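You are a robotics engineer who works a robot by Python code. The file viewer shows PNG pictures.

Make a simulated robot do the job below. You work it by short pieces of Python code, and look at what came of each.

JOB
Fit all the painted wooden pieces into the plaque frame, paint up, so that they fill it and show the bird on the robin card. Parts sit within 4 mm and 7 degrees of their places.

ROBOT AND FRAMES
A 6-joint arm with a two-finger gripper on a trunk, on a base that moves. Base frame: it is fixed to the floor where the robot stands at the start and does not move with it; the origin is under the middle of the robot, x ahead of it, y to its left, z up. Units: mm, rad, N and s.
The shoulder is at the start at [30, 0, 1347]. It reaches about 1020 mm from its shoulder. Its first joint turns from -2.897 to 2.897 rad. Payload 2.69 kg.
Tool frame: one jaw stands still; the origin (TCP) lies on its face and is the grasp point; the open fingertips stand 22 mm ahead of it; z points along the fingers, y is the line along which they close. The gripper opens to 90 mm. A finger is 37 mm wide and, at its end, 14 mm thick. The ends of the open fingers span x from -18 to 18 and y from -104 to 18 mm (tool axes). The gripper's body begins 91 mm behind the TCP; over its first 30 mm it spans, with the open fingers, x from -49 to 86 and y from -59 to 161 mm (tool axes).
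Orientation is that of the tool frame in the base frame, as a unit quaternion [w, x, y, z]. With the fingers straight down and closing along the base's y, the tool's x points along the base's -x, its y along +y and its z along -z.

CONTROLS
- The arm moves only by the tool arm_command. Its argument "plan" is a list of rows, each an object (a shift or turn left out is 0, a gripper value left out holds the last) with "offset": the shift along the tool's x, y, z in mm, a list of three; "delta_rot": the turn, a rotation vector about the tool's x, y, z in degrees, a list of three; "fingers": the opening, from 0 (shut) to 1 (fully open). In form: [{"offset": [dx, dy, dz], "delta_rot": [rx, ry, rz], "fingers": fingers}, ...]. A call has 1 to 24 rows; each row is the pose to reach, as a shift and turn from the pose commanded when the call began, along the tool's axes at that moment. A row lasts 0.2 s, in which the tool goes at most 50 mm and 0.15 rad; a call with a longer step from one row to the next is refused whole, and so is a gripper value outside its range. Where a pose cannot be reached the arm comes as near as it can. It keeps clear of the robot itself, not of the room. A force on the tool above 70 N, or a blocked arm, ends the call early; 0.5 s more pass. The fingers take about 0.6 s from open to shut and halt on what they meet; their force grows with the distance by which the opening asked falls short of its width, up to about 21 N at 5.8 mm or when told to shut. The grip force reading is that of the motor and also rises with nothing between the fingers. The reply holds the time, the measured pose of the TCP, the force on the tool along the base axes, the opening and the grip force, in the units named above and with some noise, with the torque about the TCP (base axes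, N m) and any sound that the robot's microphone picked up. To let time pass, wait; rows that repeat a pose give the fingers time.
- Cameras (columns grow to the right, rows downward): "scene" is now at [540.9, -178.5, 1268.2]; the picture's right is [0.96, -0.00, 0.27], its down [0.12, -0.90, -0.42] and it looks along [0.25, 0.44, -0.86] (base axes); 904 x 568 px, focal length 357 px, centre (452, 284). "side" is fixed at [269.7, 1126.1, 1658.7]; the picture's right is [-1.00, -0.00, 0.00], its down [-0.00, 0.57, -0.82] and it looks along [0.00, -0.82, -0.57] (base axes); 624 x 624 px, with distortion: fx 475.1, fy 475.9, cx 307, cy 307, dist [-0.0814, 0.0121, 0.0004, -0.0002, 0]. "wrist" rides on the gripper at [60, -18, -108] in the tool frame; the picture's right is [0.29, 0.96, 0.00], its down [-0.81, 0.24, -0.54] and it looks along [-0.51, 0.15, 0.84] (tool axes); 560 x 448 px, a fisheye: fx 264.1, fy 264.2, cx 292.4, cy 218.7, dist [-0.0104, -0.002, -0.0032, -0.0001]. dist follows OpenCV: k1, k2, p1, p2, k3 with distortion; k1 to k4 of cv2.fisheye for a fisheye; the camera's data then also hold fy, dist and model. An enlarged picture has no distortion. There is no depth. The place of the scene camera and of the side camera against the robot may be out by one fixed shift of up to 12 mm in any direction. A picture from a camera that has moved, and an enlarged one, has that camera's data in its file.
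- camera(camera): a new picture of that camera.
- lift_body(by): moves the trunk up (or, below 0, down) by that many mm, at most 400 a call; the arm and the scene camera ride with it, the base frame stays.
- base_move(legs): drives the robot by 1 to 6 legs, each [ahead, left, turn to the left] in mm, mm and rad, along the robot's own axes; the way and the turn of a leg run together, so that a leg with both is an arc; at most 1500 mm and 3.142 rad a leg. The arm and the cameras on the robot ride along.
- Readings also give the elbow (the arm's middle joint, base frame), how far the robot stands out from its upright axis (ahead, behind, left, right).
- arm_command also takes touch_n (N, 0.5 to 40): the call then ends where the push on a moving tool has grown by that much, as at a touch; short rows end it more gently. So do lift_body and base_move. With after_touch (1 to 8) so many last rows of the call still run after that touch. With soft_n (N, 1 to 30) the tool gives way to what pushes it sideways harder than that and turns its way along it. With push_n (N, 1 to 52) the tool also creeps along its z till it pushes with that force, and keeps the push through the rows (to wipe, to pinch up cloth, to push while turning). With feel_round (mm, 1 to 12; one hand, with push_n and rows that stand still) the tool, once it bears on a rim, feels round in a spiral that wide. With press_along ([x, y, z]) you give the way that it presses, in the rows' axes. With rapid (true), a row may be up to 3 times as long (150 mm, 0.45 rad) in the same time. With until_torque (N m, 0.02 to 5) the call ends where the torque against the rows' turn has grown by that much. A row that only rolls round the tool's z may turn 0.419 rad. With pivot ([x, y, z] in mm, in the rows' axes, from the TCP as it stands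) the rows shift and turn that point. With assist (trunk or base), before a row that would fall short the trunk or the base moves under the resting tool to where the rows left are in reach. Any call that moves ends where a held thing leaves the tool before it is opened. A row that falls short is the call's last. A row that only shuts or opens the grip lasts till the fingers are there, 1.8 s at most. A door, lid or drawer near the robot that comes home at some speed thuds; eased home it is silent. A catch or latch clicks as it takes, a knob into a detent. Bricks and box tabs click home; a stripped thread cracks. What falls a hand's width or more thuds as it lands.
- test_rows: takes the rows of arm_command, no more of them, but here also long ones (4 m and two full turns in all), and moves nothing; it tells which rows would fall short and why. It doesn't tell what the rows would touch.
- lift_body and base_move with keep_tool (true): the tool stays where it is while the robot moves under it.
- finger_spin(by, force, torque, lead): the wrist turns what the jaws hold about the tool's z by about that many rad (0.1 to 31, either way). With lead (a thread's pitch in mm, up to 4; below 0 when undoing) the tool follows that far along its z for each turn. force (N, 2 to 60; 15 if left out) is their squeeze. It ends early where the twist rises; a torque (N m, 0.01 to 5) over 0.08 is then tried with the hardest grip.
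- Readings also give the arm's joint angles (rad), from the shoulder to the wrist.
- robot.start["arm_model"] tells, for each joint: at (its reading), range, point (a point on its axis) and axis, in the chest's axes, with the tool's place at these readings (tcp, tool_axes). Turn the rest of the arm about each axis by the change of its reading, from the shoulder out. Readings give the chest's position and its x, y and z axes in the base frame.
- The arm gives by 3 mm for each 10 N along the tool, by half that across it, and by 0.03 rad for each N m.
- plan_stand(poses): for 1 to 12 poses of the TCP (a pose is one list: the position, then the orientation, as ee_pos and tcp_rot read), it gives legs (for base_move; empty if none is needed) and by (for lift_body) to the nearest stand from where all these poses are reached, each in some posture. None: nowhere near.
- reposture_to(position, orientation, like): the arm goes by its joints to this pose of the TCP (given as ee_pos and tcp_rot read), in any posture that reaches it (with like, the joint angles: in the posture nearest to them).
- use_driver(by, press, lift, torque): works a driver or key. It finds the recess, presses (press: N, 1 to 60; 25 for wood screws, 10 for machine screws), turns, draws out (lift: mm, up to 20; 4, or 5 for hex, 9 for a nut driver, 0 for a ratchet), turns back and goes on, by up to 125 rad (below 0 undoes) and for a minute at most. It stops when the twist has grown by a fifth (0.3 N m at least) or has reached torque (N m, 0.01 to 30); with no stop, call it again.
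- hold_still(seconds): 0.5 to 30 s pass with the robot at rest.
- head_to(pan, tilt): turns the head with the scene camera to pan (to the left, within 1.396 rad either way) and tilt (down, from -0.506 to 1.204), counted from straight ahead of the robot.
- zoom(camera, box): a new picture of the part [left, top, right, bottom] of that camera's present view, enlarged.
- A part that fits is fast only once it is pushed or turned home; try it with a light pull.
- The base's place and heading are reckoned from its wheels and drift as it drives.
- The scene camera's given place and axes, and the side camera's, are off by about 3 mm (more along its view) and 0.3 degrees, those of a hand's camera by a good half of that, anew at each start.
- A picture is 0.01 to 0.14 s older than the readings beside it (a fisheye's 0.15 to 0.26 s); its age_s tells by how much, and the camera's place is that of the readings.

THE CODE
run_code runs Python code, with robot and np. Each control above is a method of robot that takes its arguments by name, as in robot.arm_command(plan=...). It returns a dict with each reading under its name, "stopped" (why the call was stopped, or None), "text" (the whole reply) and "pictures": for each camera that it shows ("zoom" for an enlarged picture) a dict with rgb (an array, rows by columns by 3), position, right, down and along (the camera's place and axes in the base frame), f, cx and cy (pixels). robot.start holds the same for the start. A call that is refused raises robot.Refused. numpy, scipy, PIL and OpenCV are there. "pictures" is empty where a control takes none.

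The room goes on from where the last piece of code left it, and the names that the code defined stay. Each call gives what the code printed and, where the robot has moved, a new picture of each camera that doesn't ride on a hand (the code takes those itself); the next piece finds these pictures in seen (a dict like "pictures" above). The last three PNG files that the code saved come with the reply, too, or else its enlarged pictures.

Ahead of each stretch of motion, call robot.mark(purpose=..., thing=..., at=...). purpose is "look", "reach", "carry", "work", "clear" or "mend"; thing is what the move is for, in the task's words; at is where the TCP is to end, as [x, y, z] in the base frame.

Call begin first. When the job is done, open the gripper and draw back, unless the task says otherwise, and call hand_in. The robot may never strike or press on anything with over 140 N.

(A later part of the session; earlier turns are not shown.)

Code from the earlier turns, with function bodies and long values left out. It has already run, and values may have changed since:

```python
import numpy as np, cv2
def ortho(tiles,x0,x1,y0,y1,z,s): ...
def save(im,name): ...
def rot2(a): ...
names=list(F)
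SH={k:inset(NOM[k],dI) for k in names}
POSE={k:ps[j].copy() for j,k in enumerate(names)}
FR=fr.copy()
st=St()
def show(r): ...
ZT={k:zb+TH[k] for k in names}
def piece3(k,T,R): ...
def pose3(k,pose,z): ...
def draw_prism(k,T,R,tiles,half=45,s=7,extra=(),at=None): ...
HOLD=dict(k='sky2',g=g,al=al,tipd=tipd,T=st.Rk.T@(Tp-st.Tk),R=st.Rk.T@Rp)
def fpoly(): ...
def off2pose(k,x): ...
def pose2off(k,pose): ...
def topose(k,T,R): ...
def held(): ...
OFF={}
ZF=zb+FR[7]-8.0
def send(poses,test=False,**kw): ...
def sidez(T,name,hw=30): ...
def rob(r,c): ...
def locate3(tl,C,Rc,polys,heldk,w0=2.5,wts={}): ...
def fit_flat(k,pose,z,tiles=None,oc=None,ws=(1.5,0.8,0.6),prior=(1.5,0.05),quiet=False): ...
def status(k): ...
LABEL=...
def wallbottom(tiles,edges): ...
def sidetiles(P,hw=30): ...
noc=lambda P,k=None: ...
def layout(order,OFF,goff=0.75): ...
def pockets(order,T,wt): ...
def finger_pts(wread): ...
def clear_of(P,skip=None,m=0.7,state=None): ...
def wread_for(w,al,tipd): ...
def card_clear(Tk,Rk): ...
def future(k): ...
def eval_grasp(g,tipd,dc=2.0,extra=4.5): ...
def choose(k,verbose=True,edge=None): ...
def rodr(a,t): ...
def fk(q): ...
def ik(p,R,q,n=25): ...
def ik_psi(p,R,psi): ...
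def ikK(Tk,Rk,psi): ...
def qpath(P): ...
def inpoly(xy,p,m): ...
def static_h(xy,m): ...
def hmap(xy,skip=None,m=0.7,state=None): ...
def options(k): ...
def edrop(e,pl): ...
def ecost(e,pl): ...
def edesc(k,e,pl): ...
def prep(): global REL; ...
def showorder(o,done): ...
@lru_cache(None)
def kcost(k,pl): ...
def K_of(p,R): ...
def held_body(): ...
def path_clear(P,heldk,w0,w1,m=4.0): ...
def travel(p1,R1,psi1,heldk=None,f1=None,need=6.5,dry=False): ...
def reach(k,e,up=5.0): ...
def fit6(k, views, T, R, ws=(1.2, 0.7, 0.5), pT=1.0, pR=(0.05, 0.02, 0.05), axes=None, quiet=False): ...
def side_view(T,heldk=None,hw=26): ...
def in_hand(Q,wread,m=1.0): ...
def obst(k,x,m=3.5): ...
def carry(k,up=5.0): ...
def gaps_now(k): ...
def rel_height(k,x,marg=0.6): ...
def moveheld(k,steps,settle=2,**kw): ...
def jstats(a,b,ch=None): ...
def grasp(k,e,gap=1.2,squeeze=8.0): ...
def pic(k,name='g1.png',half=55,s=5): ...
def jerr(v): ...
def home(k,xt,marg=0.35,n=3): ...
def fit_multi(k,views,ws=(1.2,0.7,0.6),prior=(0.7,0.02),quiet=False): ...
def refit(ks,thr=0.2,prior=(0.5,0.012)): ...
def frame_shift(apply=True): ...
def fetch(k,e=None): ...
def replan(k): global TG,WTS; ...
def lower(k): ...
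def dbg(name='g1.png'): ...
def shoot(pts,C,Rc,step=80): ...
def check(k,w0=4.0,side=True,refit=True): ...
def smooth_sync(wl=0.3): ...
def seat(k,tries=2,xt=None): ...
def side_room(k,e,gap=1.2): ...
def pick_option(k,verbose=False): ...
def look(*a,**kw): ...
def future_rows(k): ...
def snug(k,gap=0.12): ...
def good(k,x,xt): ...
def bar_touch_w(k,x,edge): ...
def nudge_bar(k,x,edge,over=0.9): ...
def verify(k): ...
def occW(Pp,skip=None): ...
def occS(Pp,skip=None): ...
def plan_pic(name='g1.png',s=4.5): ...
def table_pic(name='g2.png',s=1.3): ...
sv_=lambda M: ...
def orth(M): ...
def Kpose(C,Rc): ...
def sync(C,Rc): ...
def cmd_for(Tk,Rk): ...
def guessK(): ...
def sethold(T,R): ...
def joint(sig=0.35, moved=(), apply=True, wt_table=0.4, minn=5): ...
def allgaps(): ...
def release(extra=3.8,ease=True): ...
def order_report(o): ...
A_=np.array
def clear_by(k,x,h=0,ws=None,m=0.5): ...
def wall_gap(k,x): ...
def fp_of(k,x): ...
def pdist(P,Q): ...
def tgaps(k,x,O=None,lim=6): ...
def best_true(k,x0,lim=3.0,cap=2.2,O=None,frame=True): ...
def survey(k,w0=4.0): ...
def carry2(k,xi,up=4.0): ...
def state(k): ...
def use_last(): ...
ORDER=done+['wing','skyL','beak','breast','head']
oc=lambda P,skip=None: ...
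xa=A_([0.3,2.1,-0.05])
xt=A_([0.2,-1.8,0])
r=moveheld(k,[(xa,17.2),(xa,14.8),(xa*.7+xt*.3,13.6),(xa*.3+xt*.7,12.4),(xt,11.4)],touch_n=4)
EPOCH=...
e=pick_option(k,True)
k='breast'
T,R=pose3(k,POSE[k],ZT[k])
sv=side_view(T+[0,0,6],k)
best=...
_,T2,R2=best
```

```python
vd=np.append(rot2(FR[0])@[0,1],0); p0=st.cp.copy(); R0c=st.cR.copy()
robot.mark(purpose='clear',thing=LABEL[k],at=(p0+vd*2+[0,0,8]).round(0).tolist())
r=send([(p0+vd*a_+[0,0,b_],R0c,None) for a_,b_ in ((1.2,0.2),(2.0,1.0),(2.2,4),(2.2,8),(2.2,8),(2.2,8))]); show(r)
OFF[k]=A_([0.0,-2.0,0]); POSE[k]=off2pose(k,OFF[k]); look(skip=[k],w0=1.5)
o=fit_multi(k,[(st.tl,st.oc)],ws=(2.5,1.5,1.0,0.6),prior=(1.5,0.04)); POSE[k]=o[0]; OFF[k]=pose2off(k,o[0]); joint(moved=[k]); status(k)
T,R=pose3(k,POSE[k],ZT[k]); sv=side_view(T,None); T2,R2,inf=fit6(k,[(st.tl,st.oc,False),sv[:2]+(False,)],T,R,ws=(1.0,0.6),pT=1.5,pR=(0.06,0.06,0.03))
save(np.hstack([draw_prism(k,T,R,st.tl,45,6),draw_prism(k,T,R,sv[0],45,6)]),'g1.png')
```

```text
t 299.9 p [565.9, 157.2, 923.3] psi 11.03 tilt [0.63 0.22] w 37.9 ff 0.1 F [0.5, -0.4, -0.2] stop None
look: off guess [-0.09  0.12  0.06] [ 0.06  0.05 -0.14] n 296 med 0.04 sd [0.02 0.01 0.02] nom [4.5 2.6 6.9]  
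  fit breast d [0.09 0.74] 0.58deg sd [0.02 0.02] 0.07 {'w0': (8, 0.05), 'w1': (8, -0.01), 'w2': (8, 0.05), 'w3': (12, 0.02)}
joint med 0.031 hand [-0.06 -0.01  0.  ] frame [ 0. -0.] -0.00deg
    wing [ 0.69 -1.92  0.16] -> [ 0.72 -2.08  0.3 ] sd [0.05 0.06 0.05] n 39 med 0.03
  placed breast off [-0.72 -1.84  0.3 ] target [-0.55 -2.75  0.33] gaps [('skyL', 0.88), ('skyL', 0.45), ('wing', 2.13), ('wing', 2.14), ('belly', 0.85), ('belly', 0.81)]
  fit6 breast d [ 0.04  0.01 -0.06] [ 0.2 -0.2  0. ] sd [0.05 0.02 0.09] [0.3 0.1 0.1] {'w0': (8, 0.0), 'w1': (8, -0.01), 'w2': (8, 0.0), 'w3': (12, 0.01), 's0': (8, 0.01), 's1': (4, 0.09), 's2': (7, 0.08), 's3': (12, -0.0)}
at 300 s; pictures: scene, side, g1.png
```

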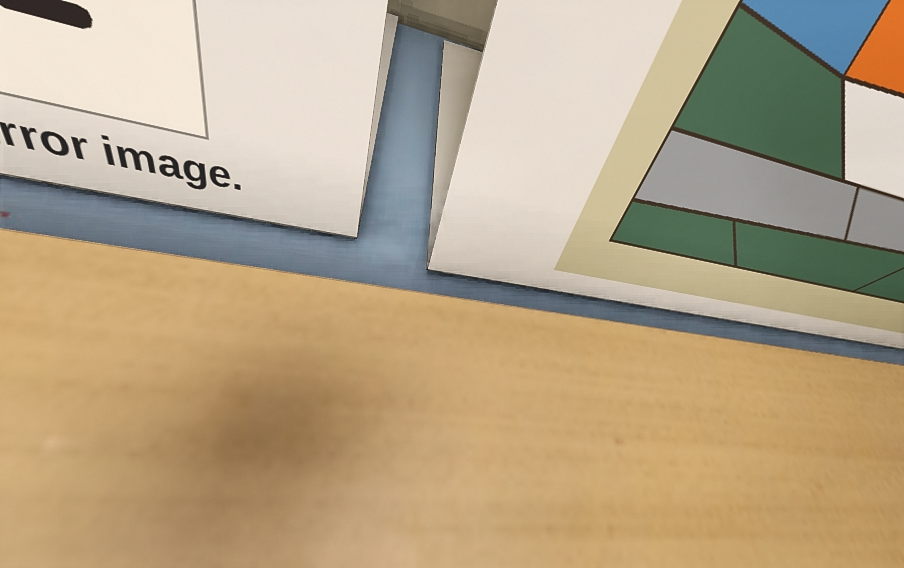

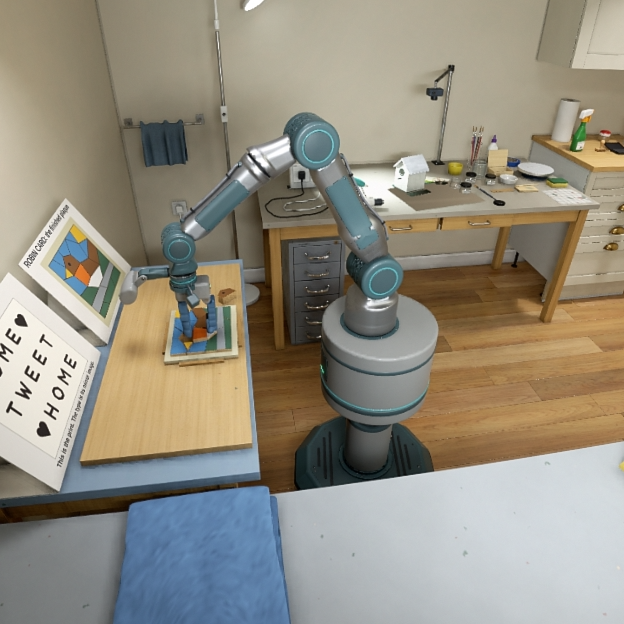

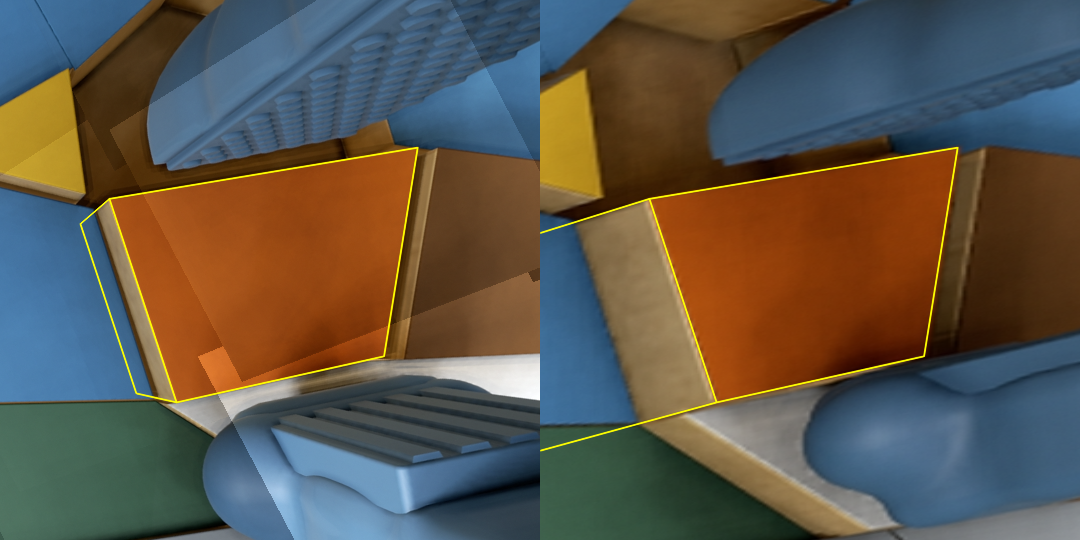

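```python
k='head'; TG,WTS=layout(ORDER,OFF); print(best_true(k,A_([0,-0.7,0.]))); e=pick_option(k)
reach(k,e); survey(k); grasp(k,e); pic(k,'g1.png')
```

```text
(array([-0.20103465, -0.92135328,  0.30456936]), {'sky2': 1.6, 'skyTL': 2.33, 'sky3': 1.54, 'skyBig': 2.07, 'wing': 2.54, 'skyL': 1.87, 'beak': 3.1, 'breast': 1.51})
head: e1 vert0 s24 w37.0 xc-1 com1 marg13 tip5.5 lean14 pick10.2 card285 drop8.0 psi 139>189  room 5 cost 8.4
travel rows 18 rapid False dpsi 128 zc+20 clear 17.5 card 135 q6min 0.89 lim 0.59
t 304.6 p [503.5, -44.6, 927.0] psi 139.16 tilt [-9.99  8.7 ] w 40.9 ff 0.1 F [-1.6, -0.1, 0.6] stop None
look: off guess [ 1.78 -0.58  0.5 ] [-0.17 -0.31  0.08] n 165 med 0.06 sd [0.03 0.04 0.06] nom [5.6 4.8 8.2]  
  flat head d [-0.01 -0.12] -0.01deg sd [0.02 0.03] 0.09 {0: (4, -0.04), 1: (12, 0.06), 2: (5, -0.05), 3: (6, 0.12), 4: (6, 0.03)}
t 307.0 p [501.3, -41.2, 906.4] psi 139.06 tilt [-10.46   9.23] w 36.2 ff 11.8 F [-0.6, -0.1, -0.2] stop None
  expected w 36.1
look: off guess [ 0.35 -0.08 -0.11] [0.22 0.32 0.06] n 95 med 0.05 sd [0.12 0.09 0.13] nom [6.  6.  8.9] {'fout': (21, 0.36)} 
  K err [-0.16 -0.33  0.04] dz -0.11
  flat head d [-0.57 -0.39] 0.24deg sd [0.03 0.03] 0.16 {0: (4, 0.05), 1: (2, 0.29), 2: (5, 0.03), 3: (6, 0.01), 4: (6, 0.02)}
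  fit6 head d [ 0.21 -0.08 -0.44] [0.3 0.4 0. ] sd [0.05 0.03 0.13] [0.2 0.2 0.2] {'w0': (4, 0.07), 'w1': (2, 0.13), 'w2': (5, 0.0), 'w3': (6, 0.04), 'w4': (6, -0.02), 'wb2': (5, 0.01), 'wb3': (5, 0.08), 's0': (4, 0.52), 's4': (5, 0.02)}
  in K [[-21.5, -20.1, 9.3], [-21.5, 1.4, 14.8], [30.7, 1.4, 14.4], [27.0, -23.7, 8.1], [0.9, -34.5, 5.5]]
at 307 s; pictures: scene, side, g1.png
```

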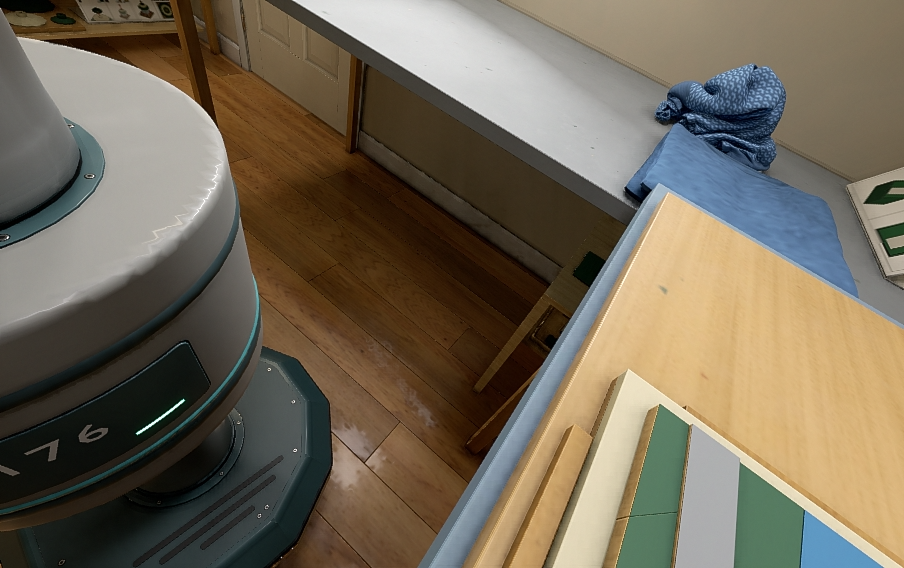

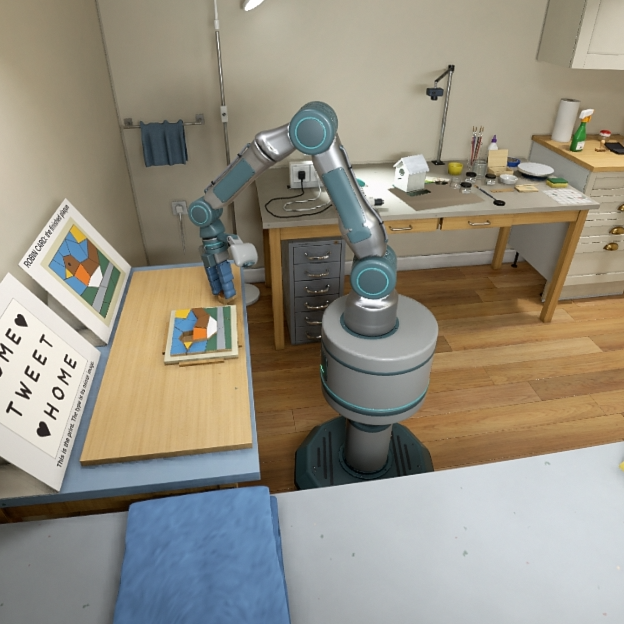

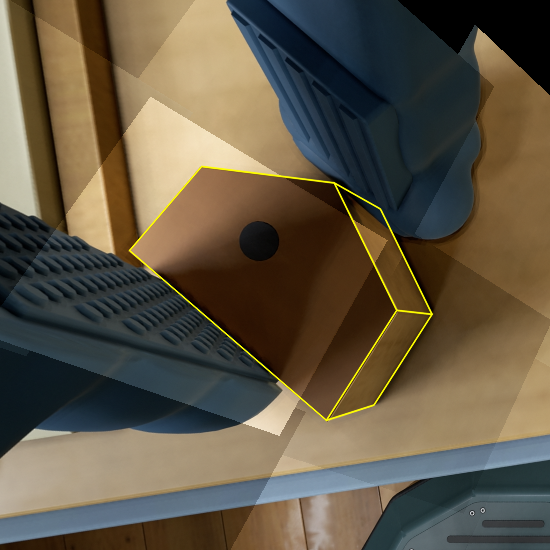

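```python
xi=A_([0.0,0.3,0.25]); carry2(k,xi,up=4.0); st.last=check(k,w0=5.0); joint(); use_last(); state(k); pic(k,'g2.png')
for x in ((0,-1.0,0.25),(0,-1.6,0.25)): print(clear_by(k,x,0))
```

```text
insert at [0.   0.3  0.25] hover 32.0
travel rows 10 rapid False dpsi 50 zc+42 clear 7.7 card 196 q6min 1.02 lim 0.56
t 310.2 p [569.1, 157.4, 945.2] psi 188.97 tilt [-14.06  -1.74] w 36.2 ff 11.6 F [0.6, 0.1, 0.0] stop None
look: off guess [-0.8  -0.04 -0.72] [ 0.03 -0.05 -0.12] n 311 med 0.06 sd [0.02 0.02 0.02] nom [4.7 6.8 6.9] {'grR': (7, 0.27)} 
  fit6 head d [ 0.06  0.14 -0.2 ] [ 0.5  0.1 -0.2] sd [0.04 0.03 0.07] [0.2 0.1 0.2] {'w0': (4, 0.04), 'w1': (2, -0.09), 'w2': (5, -0.02), 'w3': (6, -0.0), 'w4': (6, -0.15), 'wb2': (5, 0.04), 'wb3': (5, 0.06), 's0': (4, -0.01), 's2': (1, -0.06), 's3': (6, 0.0), 's4': (5, -0.18)}
 held head off [ 0.01 -0.4   0.29] final [-0.14 -0.9   0.24] bottom 31.3..31.7 tilt [-0.6 -0.1] finger 24.3 [('sky2', 1.38), ('sky2', 1.28), ('sky3', 1.31), ('sky3', 0.97), ('skyBig', 2.04), ('skyBig', 1.78), ('beak', 3.87), ('beak', 3.32), ('breast', 2.05), ('breast', 2.02)]
joint med 0.033 hand [-0.4  -0.03  0.11] frame [ 0. -0.] -0.00deg
    sky3 [-1.11  0.68 -0.07] -> [-1.12  0.49  0.07] sd [0.11 0.06 0.08] n 22 med 0.02
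    skyBig [ 1.23  0.74 -0.01] -> [ 1.26  0.57 -0.  ] sd [0.08 0.06 0.07] n 40 med 0.08
    skyTri [1.34 0.67 0.04] -> [1.03 0.66 0.06] sd [0.12 0.07 0.1 ] n 16 med 0.02
    skyTail [0.73 0.07 0.09] -> [ 0.74 -0.22  0.2 ] sd [0.1  0.09 0.08] n 19 med 0.01
    skyL [-0.77 -2.   -0.06] -> [-0.59 -2.    0.07] sd [0.1  0.35 0.16] n 7 med 0.03
    breast [-0.72 -1.84  0.3 ] -> [-0.55 -2.08  0.37] sd [0.09 0.16 0.17] n 7 med 0.03
    wing [ 0.72 -2.08  0.3 ] -> [ 1.09 -2.36  0.39] sd [0.08 0.07 0.05] n 39 med 0.04
    tail [-0.03 -0.62  0.23] -> [ 0.16 -0.77  0.29] sd [0.28 0.15 0.07] n 22 med 0.02
    belly [-1.21 -1.79  0.34] -> [-0.97 -1.85  0.25] sd [0.14 0.06 0.1 ] n 19 med 0.03
    brL [-0.74 -1.25 -0.06] -> [-0.38 -1.45  0.01] sd [0.13 0.06 0.06] n 21 med 0.03
    brR [-0.82 -1.25 -0.01] -> [-0.42 -1.4   0.07] sd [0.1  0.05 0.03] n 44 med 0.05
    gb1 [-0.79 -0.69  0.03] -> [-0.6  -0.75  0.08] sd [0.15 0.08 0.1 ] n 10 med 0.01
    gb2 [-1.47 -0.68 -0.06] -> [-0.94 -0.73 -0.05] sd [0.12 0.05 0.05] n 22 med 0.04
    gb3 [ 0.42 -0.6  -0.04] -> [ 0.75 -0.72  0.02] sd [0.09 0.06 0.07] n 22 med 0.02
 held head off [ 0.04 -0.68  0.37] final [-0.14 -0.9   0.24] bottom 31.4..31.9 tilt [-0.8  0.1] finger 24.4 [('sky2', 1.68), ('sky2', 1.51), ('sky3', 1.32), ('sky3', 1.04), ('skyBig', 2.08), ('skyBig', 1.76), ('beak', 3.93), ('beak', 3.32), ('breast', 1.99), ('breast', 1.99)]
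   true {'sky2': 1.51, 'skyTL': 2.29, 'sky3': 1.06, 'skyBig': 1.77, 'wing': 3.13, 'skyL': 2.05, 'beak': 3.32, 'breast': 1.98} fingers {}
{'Fbreast': -7.0, 'Bsky236': -6.3, 'Bsky336': -6.4, 'Bstatic40': 1.0, 'Bsky240': -7.3, 'Bsky340': -7.3}
{'Fbreast': -8.1, 'Bsky236': -6.3, 'Bsky336': -6.4, 'Bstatic40': 1.0, 'Bsky240': -7.3, 'Bsky340': -7.3}
at 310 s; pictures: scene, side, g2.png
```

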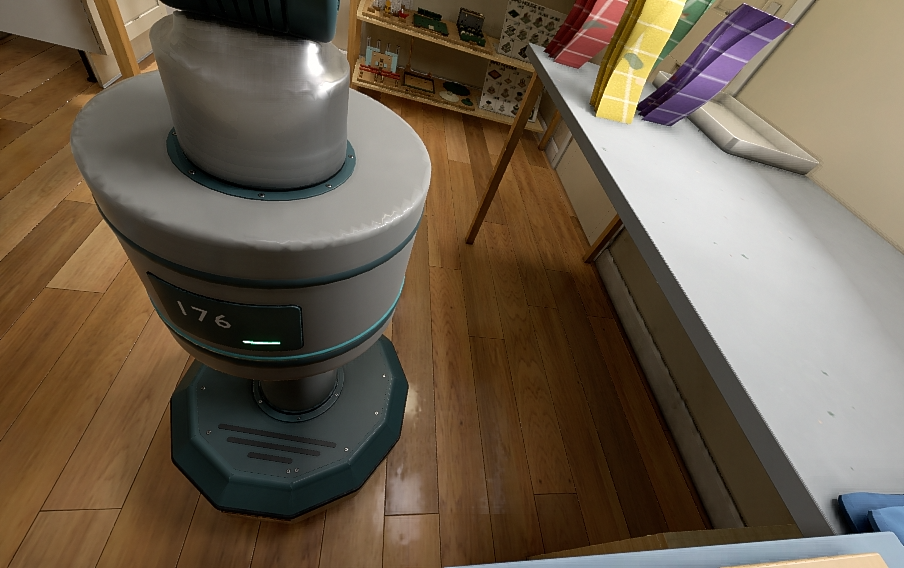

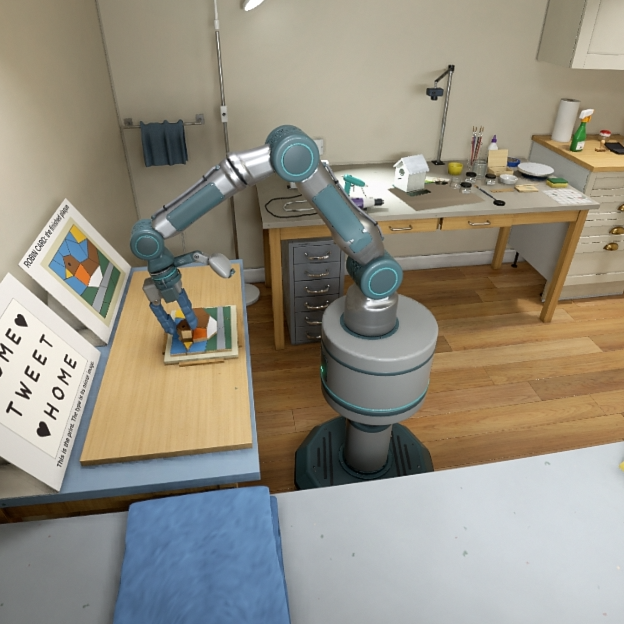

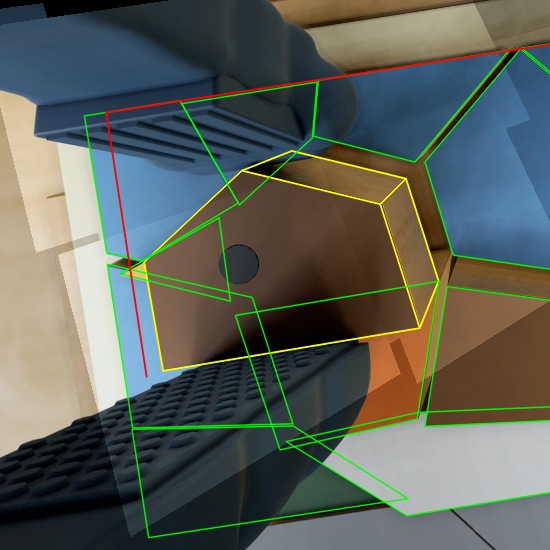

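```python
T,R=held(); T,R,inf=fit6(k,[(st.tl,st.oc,True),side_view(T,k)],T,R,pT=0.6,pR=(0.02,0.015,0.02)); sethold(T,R); HOLD['0']=(HOLD['T'],HOLD['R']); state(k)
xa=A_([-0.1,-0.5,0.25]); xb=A_([-0.2,-1.2,0.25]); print(tgaps(k,xb))
r=moveheld(k,[(xa,29.8),(xa,26.5),(xa,22.5),(xb,19.5),(xb,18.0)],touch_n=4)
if r['stopped']: EPOCH+=1
st.last=check(k,w0=2,refit=False); joint(); use_last(); state(k); pic(k,'g2.png')
```

```text
fit6 head d [-0.01 -0.03 -0.01] [-0.   0.1 -0. ] sd [0.04 0.03 0.08] [0.2 0.1 0.2] {'w0': (4, 0.05), 'w1': (2, -0.08), 'w2': (5, -0.0), 'w3': (6, -0.02), 'w4': (6, -0.18), 'wb2': (5, 0.03), 'wb3': (5, 0.04), 's0': (4, 0.02), 's2': (1, -0.27), 's3': (6, 0.1), 's4': (5, 0.09)}
 held head off [ 0.06 -0.67  0.37] final [-0.14 -0.9   0.24] bottom 31.3..31.9 tilt [-0.7  0.2] finger 24.4 [('sky2', 1.69), ('sky2', 1.51), ('sky3', 1.3), ('sky3', 1.02), ('skyBig', 2.05), ('skyBig', 1.73), ('beak', 3.96), ('beak', 3.35), ('breast', 2.0), ('breast', 2.0)]
   true {'sky2': 1.51, 'skyTL': 2.3, 'sky3': 1.03, 'skyBig': 1.74, 'wing': 3.14, 'skyL': 2.08, 'beak': 3.35, 'breast': 1.99} fingers {}
{'sky2': 1.85, 'skyTL': 2.52, 'sky3': 1.69, 'skyBig': 2.15, 'wing': 2.71, 'skyL': 1.55, 'beak': 3.12, 'breast': 1.36}
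t 311.8 p [569.8, 158.0, 931.1] psi 188.90 tilt [-14.69  -1.78] w 36.2 ff 12.4 F [-0.4, -0.3, -0.3] stop None
look: off guess [ 0.89  0.45 -0.01] [-0.24 -0.14  0.2 ] n 314 med 0.04 sd [0.02 0.02 0.02] nom [3.9 6.3 7.8]  
 held head off [-0.38 -0.16  0.35] final [-0.14 -0.9   0.24] bottom 17.9..18.2 tilt [-0.1  0.2] finger 10.8 [('sky2', 1.01), ('sky2', 0.85), ('sky3', 1.0), ('sky3', 0.73), ('skyBig', 2.41), ('skyBig', 2.1), ('beak', 3.51), ('beak', 2.91), ('breast', 2.52), ('breast', 2.49)]
joint med 0.032 hand [-0.   -0.04  0.01] frame [ 0. -0.] -0.00deg
    beak [-2.94 -0.56 -0.47] -> [-2.78 -0.97 -0.46] sd [0.15 0.11 0.21] n 6 med 0.01
 held head off [-0.34 -0.17  0.35] final [-0.14 -0.9   0.24] bottom 17.9..18.2 tilt [-0.2  0.2] finger 10.9 [('sky2', 1.03), ('sky2', 0.87), ('sky3', 1.0), ('sky3', 0.74), ('skyBig', 2.41), ('skyBig', 2.1), ('beak', 3.38), ('beak', 2.8), ('breast', 2.66), ('breast', 2.44)]
   true {'sky2': 0.88, 'skyTL': 1.53, 'sky3': 0.75, 'skyBig': 2.1, 'wing': 3.76, 'skyL': 2.23, 'beak': 2.81, 'breast': 2.43} fingers {}
at 312 s; pictures: scene, side, g2.png
```

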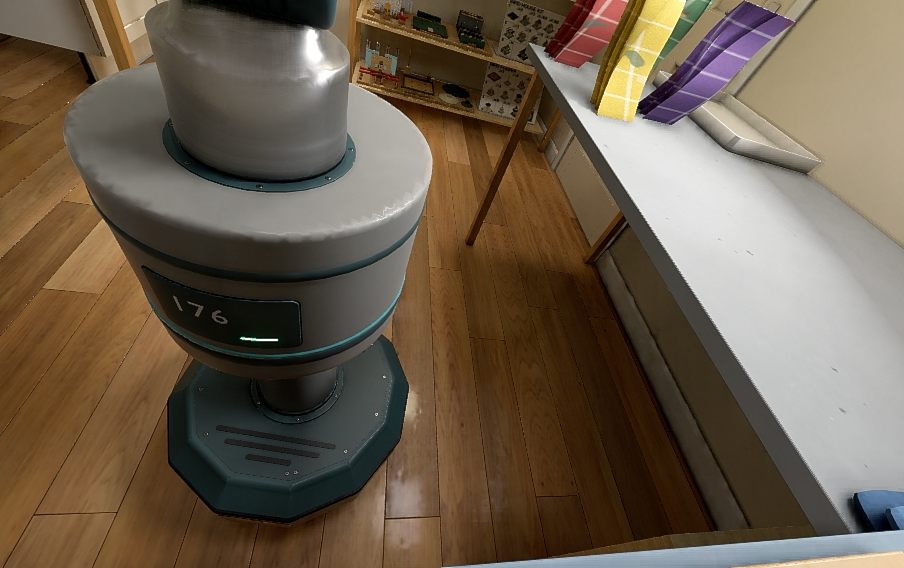

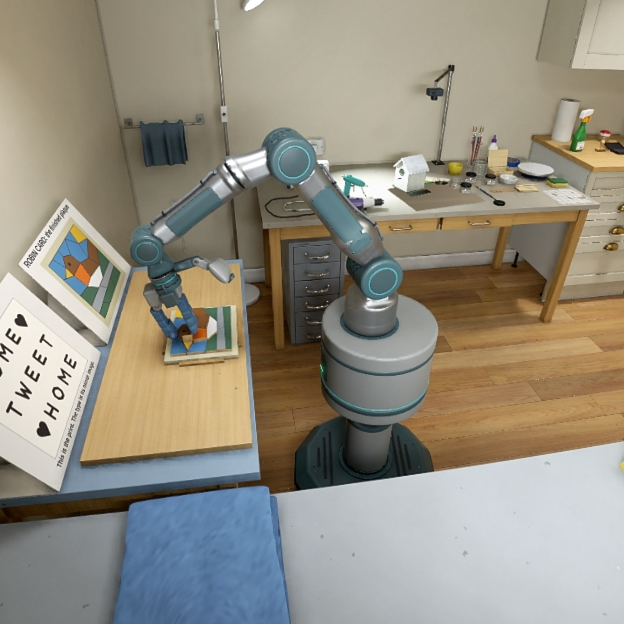

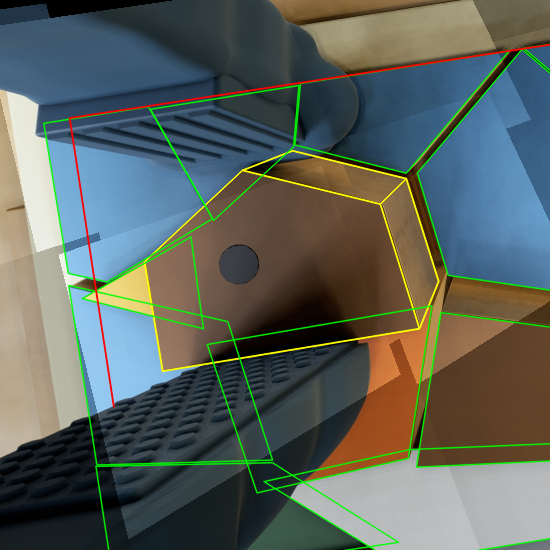

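```python
xb=A_([-0.1,-1.3,0.25])
r=moveheld(k,[(xb,17.9),(xb,16.9),(xb,14),(xb,11),(xb,9.0)],touch_n=4)
if r['stopped']: EPOCH+=1
st.last=check(k,w0=2,refit=False); joint(); use_last(); state(k); pic(k,'g2.png')
```

```text
t 313.4 p [568.7, 158.3, 921.1] psi 189.05 tilt [-14.81  -1.4 ] w 36.2 ff 11.1 F [-0.4, 0.9, 0.3] stop None
look: off guess [-0.69 -0.96  0.22] [0.23 0.   0.2 ] n 313 med 0.03 sd [0.02 0.01 0.02] nom [4.9 4.2 9. ] {'grR': (6, 0.24)} 
 held head off [ 0.56 -2.1   0.35] final [-0.14 -0.9   0.24] bottom 9.1..9.3 tilt [ 0.  -0.2] finger 1.0 [('sky2', 3.14), ('sky2', 2.98), ('sky3', 2.42), ('sky3', 2.16), ('skyBig', 1.79), ('skyBig', 1.47), ('beak', 4.29), ('beak', 3.7), ('breast', 0.72), ('breast', 0.51)]
joint med 0.031 hand [ 0.06  0.01 -0.02] frame [-0. -0.] -0.00deg
    skyTL [-0.51  0.38  0.3 ] -> [-0.56  0.11  0.25] sd [0.08 0.15 0.15] n 10 med 0.04
 held head off [ 0.54 -2.06  0.33] final [-0.14 -0.9   0.24] bottom 9.1..9.3 tilt [ 0.  -0.3] finger 1.0 [('sky2', 3.08), ('sky2', 2.94), ('sky3', 2.37), ('sky3', 2.15), ('skyBig', 1.81), ('skyBig', 1.49), ('beak', 4.2), ('beak', 3.55), ('breast', 0.78), ('breast', 0.46)]
   true {'sky2': 2.94, 'skyTL': 3.36, 'sky3': 2.18, 'skyBig': 1.52, 'wing': 1.61, 'skyL': 1.93, 'beak': 3.57, 'breast': 0.45} fingers {'Fbreast': 1.0, 'Bsky240': 2.0, 'Bsky340': 1.9}
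at 313 s; pictures: scene, side, g2.png
```

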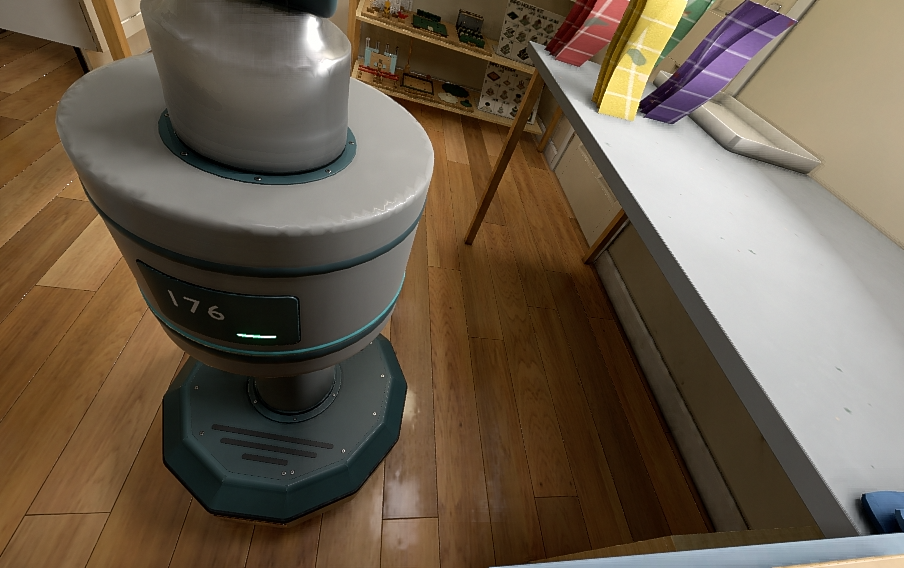

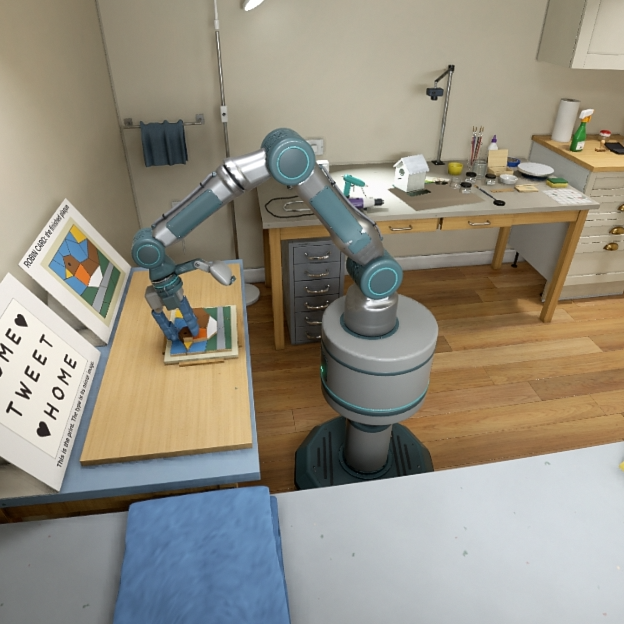

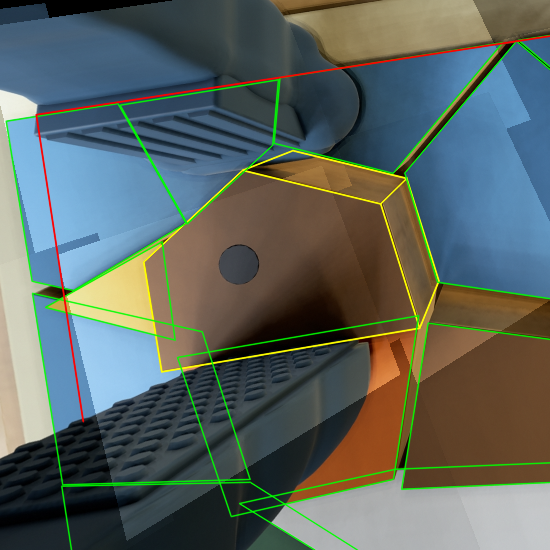

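```python
print(release(4.5)); print(tgaps(k,OFF[k]))
T,R=pose3(k,POSE[k],ZT[k]); sv=side_view(T,None); save(np.hstack([draw_prism(k,T,R,st.tl,50,5.5),draw_prism(k,T,R,sv[0],50,5.5)]),'g1.png')
print({j:(OFF[j].round(2).tolist(),round(float(np.hypot(*OFF[j][:2])),1)) for j in OFF})
```

```text
t 314.6 p [568.9, 158.1, 920.8] psi 188.46 tilt [-14.96  -1.33] w 40.0 ff 0.1 F [0.6, 0.7, 0.3] stop None
look: off guess [ 0.14  0.38 -0.5 ] [-0.06  0.01 -0.48] n 325 med 0.04 sd [0.02 0.02 0.02] nom [3.5 5.7 8.1]  
  fit head d [1.82 0.07] 0.96deg sd [0.02 0.03] 0.12 {'w0': (4, -0.03), 'w1': (12, -0.2), 'w2': (5, -0.04), 'w3': (6, -0.05), 'w4': (6, -0.09)}
joint med 0.033 hand [ 0.03 -0.05  0.04] frame [-0.  0.] 0.00deg
    breast [-0.53 -2.09  0.51] -> [-0.59 -2.46  0.18] sd [0.08 0.11 0.13] n 11 med 0.02
  placed head off [ 0.77 -0.24  0.83] target [-0.14 -0.9   0.24] gaps [('sky2', 1.98), ('sky2', 1.4), ('sky3', 0.97), ('sky3', 0.23), ('skyBig', 1.48), ('skyBig', 0.72), ('beak', 4.79), ('beak', 3.77), ('breast', 2.26), ('breast', 3.39)]
  shift on release [0.23 1.82 0.5 ]
  lie: dz 0.08 tilt [-0.9  0. ] med 0.07 n 51
True
{'sky2': 1.42, 'skyTL': 2.33, 'sky3': 0.28, 'skyBig': 0.73, 'wing': 3.74, 'skyL': 2.89, 'beak': 3.78, 'breast': 2.26}
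{'sky2': ([-0.84, -0.11, 0.18], 0.9), 'gb3': ([0.63, -0.67, 0.04], 0.9), 'skyTL': ([-0.58, 0.06, 0.23], 0.6), 'gb1': ([-0.72, -0.73, 0.07], 1.0), 'gb2': ([-0.99, -0.69, -0.02], 1.2), 'brL': ([-0.3, -1.36, -0.05], 1.4), 'brR': ([-0.52, -1.39, 0.06], 1.5), 'grR': ([0.93, -1.77, 0.08], 2.0), 'skyTri': ([1.17, 0.62, 0.08], 1.3), 'sun': ([0.66, -0.09, -0.09], 0.7), 'sky3': ([-0.91, 0.57, 0.05], 1.1), 'grL': ([-0.83, -1.86, -0.1], 2.0), 'belly': ([-1.03, -1.8, 0.22], 2.1), 'skyTail': ([0.78, -0.22, 0.18], 0.8), 'tail': ([0.22, -0.72, 0.24], 0.8), 'skyBig': ([1.32, 0.57, -0.05], 1.4), 'wing': ([1.12, -2.34, 0.35], 2.6), 'skyL': ([-0.63, -2.0, 0.15], 2.1), 'beak': ([-2.79, -0.92, -0.58], 2.9), 'breast': ([-0.59, -2.46, 0.18], 2.5), 'head': ([0.77, -0.24, 0.83], 0.8)}
at 315 s; pictures: scene, side, g1.png
```

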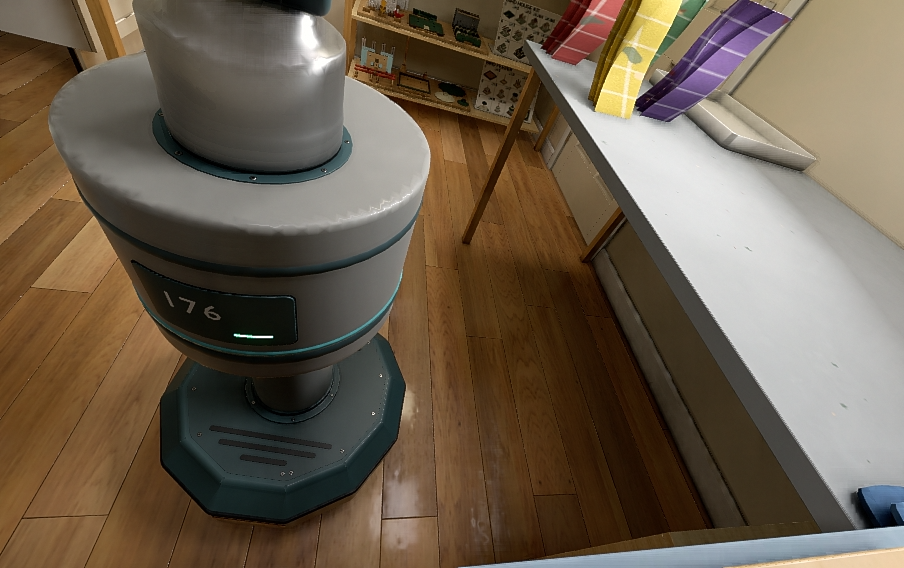

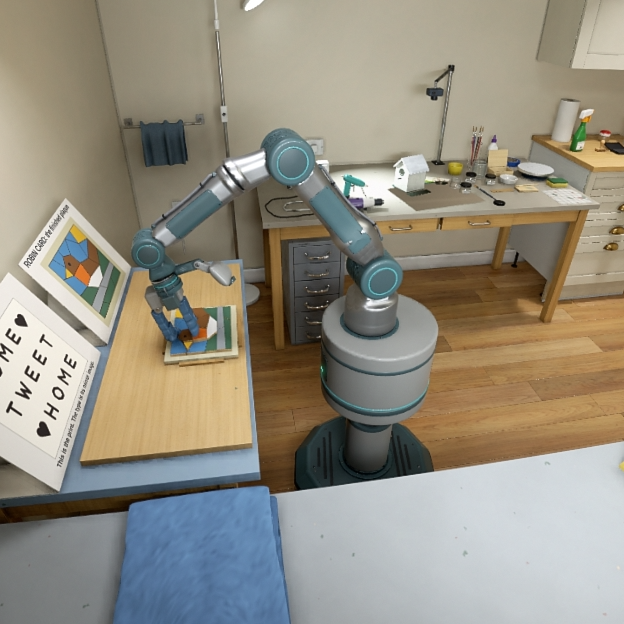

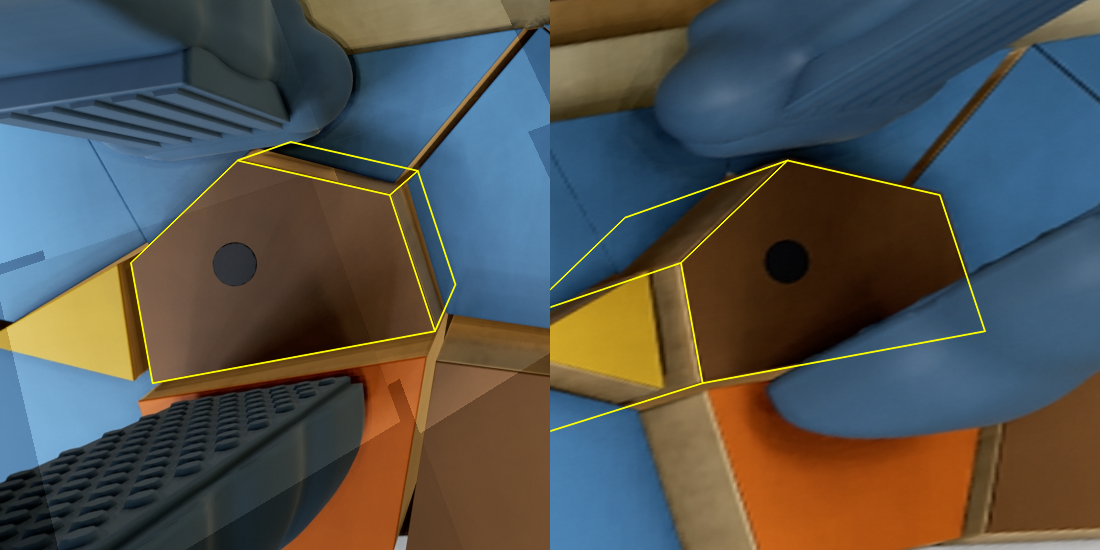

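```python
p1=st.cp+A_([-45,-25,135]); R1=st.cR.copy()
robot.mark(purpose='clear',thing='the finished robin plaque',at=p1.round(0).tolist())
p0=st.cp.copy(); rows=[]
for u_,z_,f_ in ((0,5,None),(0,18,None),(0.1,42,None),(0.35,74,1.0),(0.65,104,1.0),(0.9,125,1.0),(1,133,1.0),(1,135,1.0),(1,135,1.0),(1,135,1.0)):
    rows.append((p0+A_([-45*u_,-25*u_,z_]),R1,f_))
r=send(rows,test=True); show(r)
look(w0=4.0,rad=260); joint(sig=0.5)
b=robot.camera(camera='wrist')['pictures']['wrist']; save(b['rgb'],'g1.png')
sidez(A_([*FR[1:3],ZF+18]),'g2.png',48)
c=FR[1:3]; save(ortho(st.tl,c[0]-125,c[0]+125,c[1]-135,c[1]+135,ZF+17,3.2),'g3.png')
```

```text
t 316.7 p [524.2, 132.7, 1056.4] psi 188.56 tilt [-15.13  -1.36] w 90.0 ff 0.1 F [0.6, -0.3, 0.1] stop None
look: off guess [-0.05  0.35 -1.02] [ 0.21  0.2  -0.23] n 527 med 0.09 sd [0.06 0.06 0.02] nom [3.9 4.4 6.6] {'tail': (26, 0.22), 'grR': (18, 0.3)} 
joint med 0.063 hand [0.62 0.06 0.06] frame [-0. -0.] -0.00deg
    skyTL [-0.58  0.06  0.23] -> [-0.51  0.39  0.2 ] sd [0.07 0.11 0.15] n 20 med 0.09
    sky2 [-0.84 -0.11  0.18] -> [-0.67 -0.08  0.14] sd [0.08 0.08 0.15] n 18 med 0.07
    skyTri [1.17 0.62 0.08] -> [ 1.5   0.59 -0.06] sd [0.11 0.07 0.12] n 16 med 0.03
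    skyTail [ 0.78 -0.22  0.18] -> [0.93 0.07 0.08] sd [0.11 0.16 0.17] n 13 med 0.03
    beak [-2.79 -0.92 -0.58] -> [-2.77 -0.54 -0.48] sd [0.09 0.07 0.17] n 16 med 0.05
    head [ 0.77 -0.24  0.83] -> [ 0.83 -0.08  0.75] sd [0.08 0.07 0.1 ] n 33 med 0.08
    breast [-0.59 -2.46  0.18] -> [-0.51 -2.14  0.09] sd [0.07 0.08 0.11] n 36 med 0.11
    tail [ 0.22 -0.72  0.24] -> [-0.24 -0.71  0.19] sd [0.07 0.08 0.07] n 32 med 0.12
    grL [-0.83 -1.86 -0.1 ] -> [-0.66 -1.86 -0.08] sd [0.09 0.09 0.14] n 15 med 0.01
    grR [ 0.93 -1.77  0.08] -> [ 0.57 -2.05 -0.03] sd [0.07 0.07 0.05] n 23 med 0.06
    brL [-0.3  -1.36 -0.05] -> [-0.51 -1.31 -0.01] sd [0.09 0.05 0.04] n 45 med 0.11
    gb2 [-0.99 -0.69 -0.02] -> [-1.15 -0.67  0.  ] sd [0.13 0.05 0.08] n 24 med 0.02
    gb3 [ 0.63 -0.67  0.04] -> [ 0.35 -0.78 -0.01] sd [0.1  0.07 0.08] n 23 med 0.03
at 317 s; pictures: scene, side, g1.png, g2.png, g3.png
```

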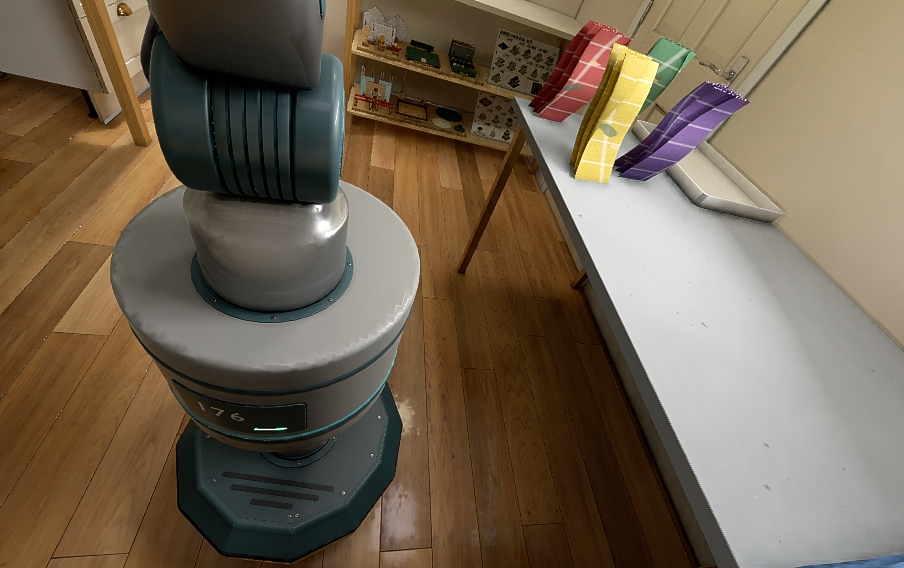

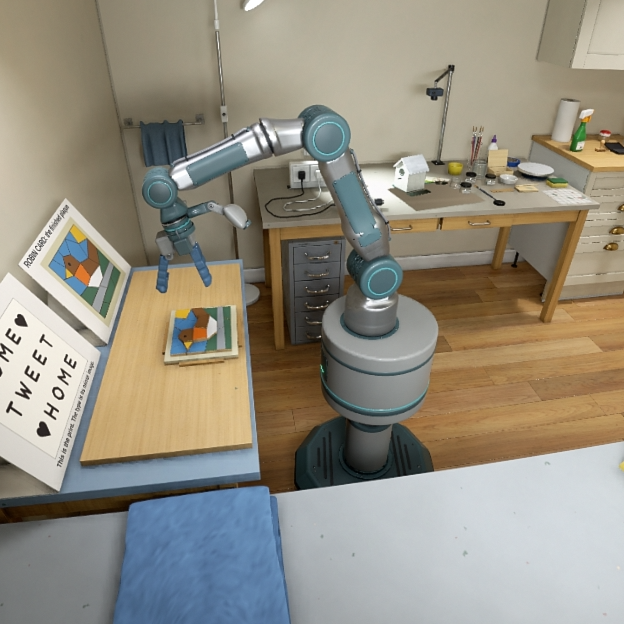

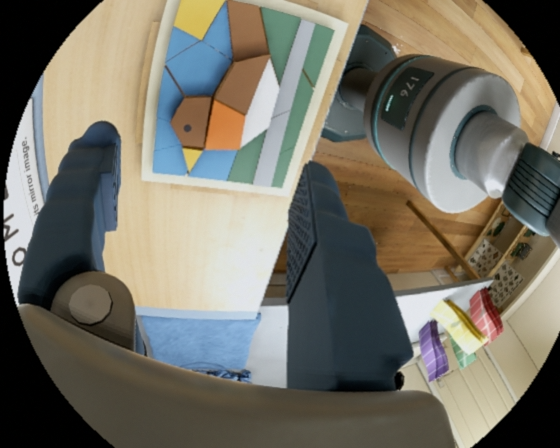

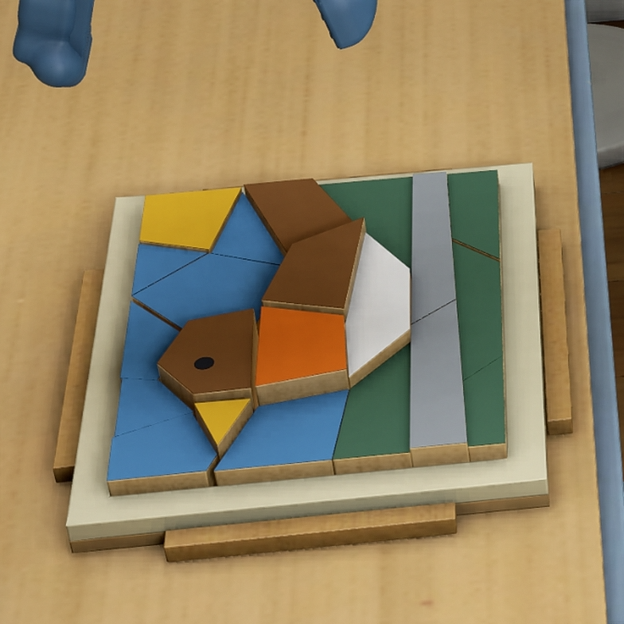

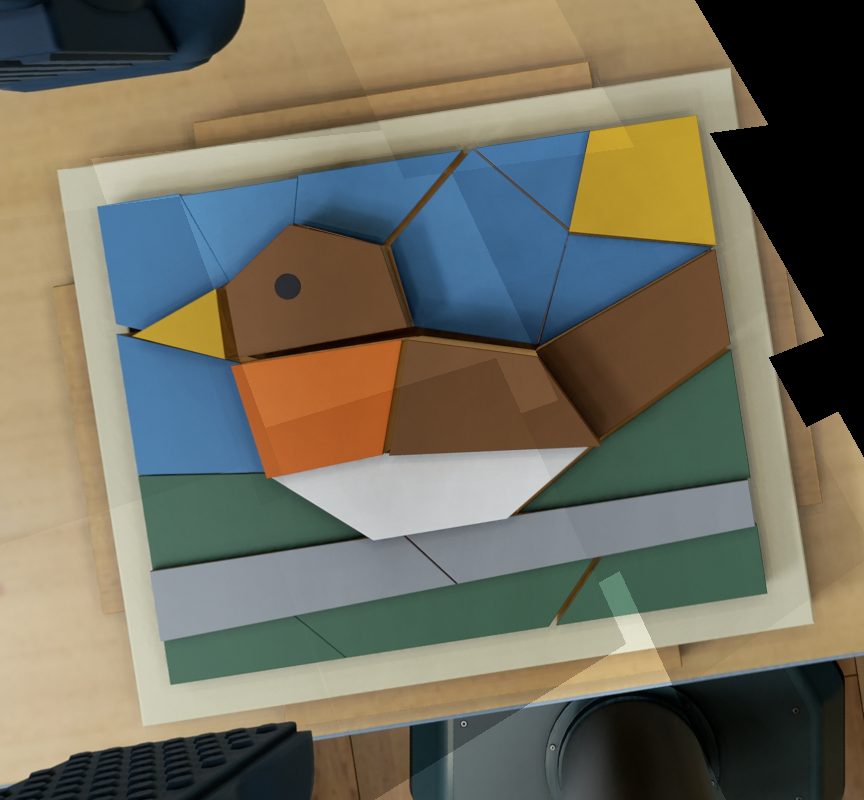

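```python
worst=[]
for j in ORDER:
    T,R=pose3(j,POSE[j],ZT[j]); sv=side_view(T,None)
    T2,R2,inf=fit6(j,[(st.tl,st.oc,False),sv[:2]+(False,)],T,R,ws=(1.2,0.7),pT=1.5,pR=(0.05,0.05,0.03),quiet=True)
    x=OFF[j]; vmax=np.linalg.norm(fp_of(j,x)-SH[j],axis=1).max()
    print(f"{j:8s} off {np.hypot(*x[:2]):.1f} corner {vmax:.1f} turn {np.degrees(x[2]/30):.1f}", '' if inf is None else f"dz {(T2-T)[2]:.2f} tilt {np.degrees(np.hypot(*R2[:2,2])):.1f} dxy {np.linalg.norm((T2-T)[:2]):.2f} med {inf['med']:.2f} n {inf['n']}")
print(len(OFF),len(names))
z=robot.zoom(camera='side',box=[10,190,150,350])['pictures']['zoom']; save(z['rgb'],'g1.png')
```

```text
sky2     off 0.7 corner 0.7 turn 0.3 dz 0.13 tilt 0.3 dxy 0.08 med 0.08 n 37
gb3      off 0.9 corner 0.9 turn -0.0 dz 0.24 tilt 0.8 dxy 0.05 med 0.03 n 47
skyTL    off 0.6 corner 0.8 turn 0.4 dz 0.08 tilt 0.8 dxy 0.22 med 0.04 n 44
gb1      off 1.0 corner 1.1 turn 0.1 dz -0.15 tilt 0.9 dxy 0.10 med 0.03 n 35
gb2      off 1.3 corner 1.3 turn 0.0 dz 0.12 tilt 0.5 dxy 0.07 med 0.01 n 48
brL      off 1.4 corner 1.4 turn -0.0 dz 0.13 tilt 2.0 dxy 0.08 med 0.03 n 91
brR      off 1.5 corner 1.5 turn -0.0 dz -0.10 tilt 2.0 dxy 0.01 med 0.04 n 90
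grR      off 2.1 corner 2.2 turn -0.1 dz -0.08 tilt 0.9 dxy 0.15 med 0.01 n 30
skyTri   off 1.6 corner 1.6 turn -0.1 dz 0.18 tilt 0.2 dxy 0.01 med 0.04 n 37
sun      off 0.7 corner 0.7 turn -0.2 dz 0.08 tilt 0.5 dxy 0.02 med 0.02 n 66
sky3     off 1.1 corner 1.1 turn -0.1 dz 0.04 tilt 0.7 dxy 0.02 med 0.01 n 42
grL      off 2.0 corner 2.1 turn -0.1 dz -0.06 tilt 0.3 dxy 0.11 med 0.01 n 38
belly    off 2.0 corner 2.4 turn 0.5 dz -0.04 tilt 0.9 dxy 0.06 med 0.03 n 48
skyTail  off 0.9 corner 1.0 turn 0.1 dz 0.17 tilt 0.5 dxy 0.06 med 0.04 n 45
tail     off 0.7 corner 0.9 turn 0.4 dz 0.13 tilt 0.9 dxy 0.14 med 0.10 n 59
skyBig   off 1.4 corner 1.5 turn -0.2 dz -0.10 tilt 0.6 dxy 0.01 med 0.05 n 62
wing     off 2.5 corner 2.8 turn 0.5 dz -0.27 tilt 1.5 dxy 0.09 med 0.07 n 74
skyL     off 2.1 corner 2.1 turn 0.0 dz 0.04 tilt 0.4 dxy 0.07 med 0.01 n 55
beak     off 2.8 corner 3.0 turn -0.9 dz 0.04 tilt 0.6 dxy 0.01 med 0.03 n 32
breast   off 2.2 corner 2.3 turn 0.2 dz 0.12 tilt 1.1 dxy 0.14 med 0.08 n 68
head     off 0.8 corner 1.4 turn 1.4 dz 0.10 tilt 0.8 dxy 0.02 med 0.05 n 65
21 21
at 317 s; pictures: g1.png
```

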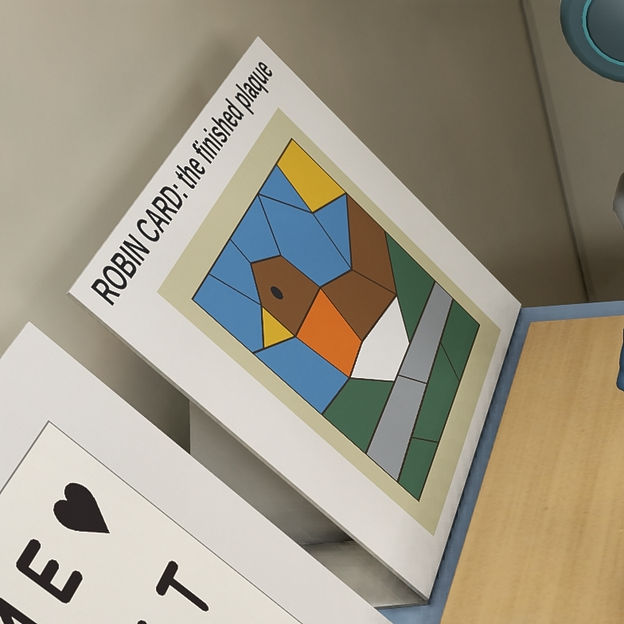

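Request:
hand_in()

```text
Handed in.
```

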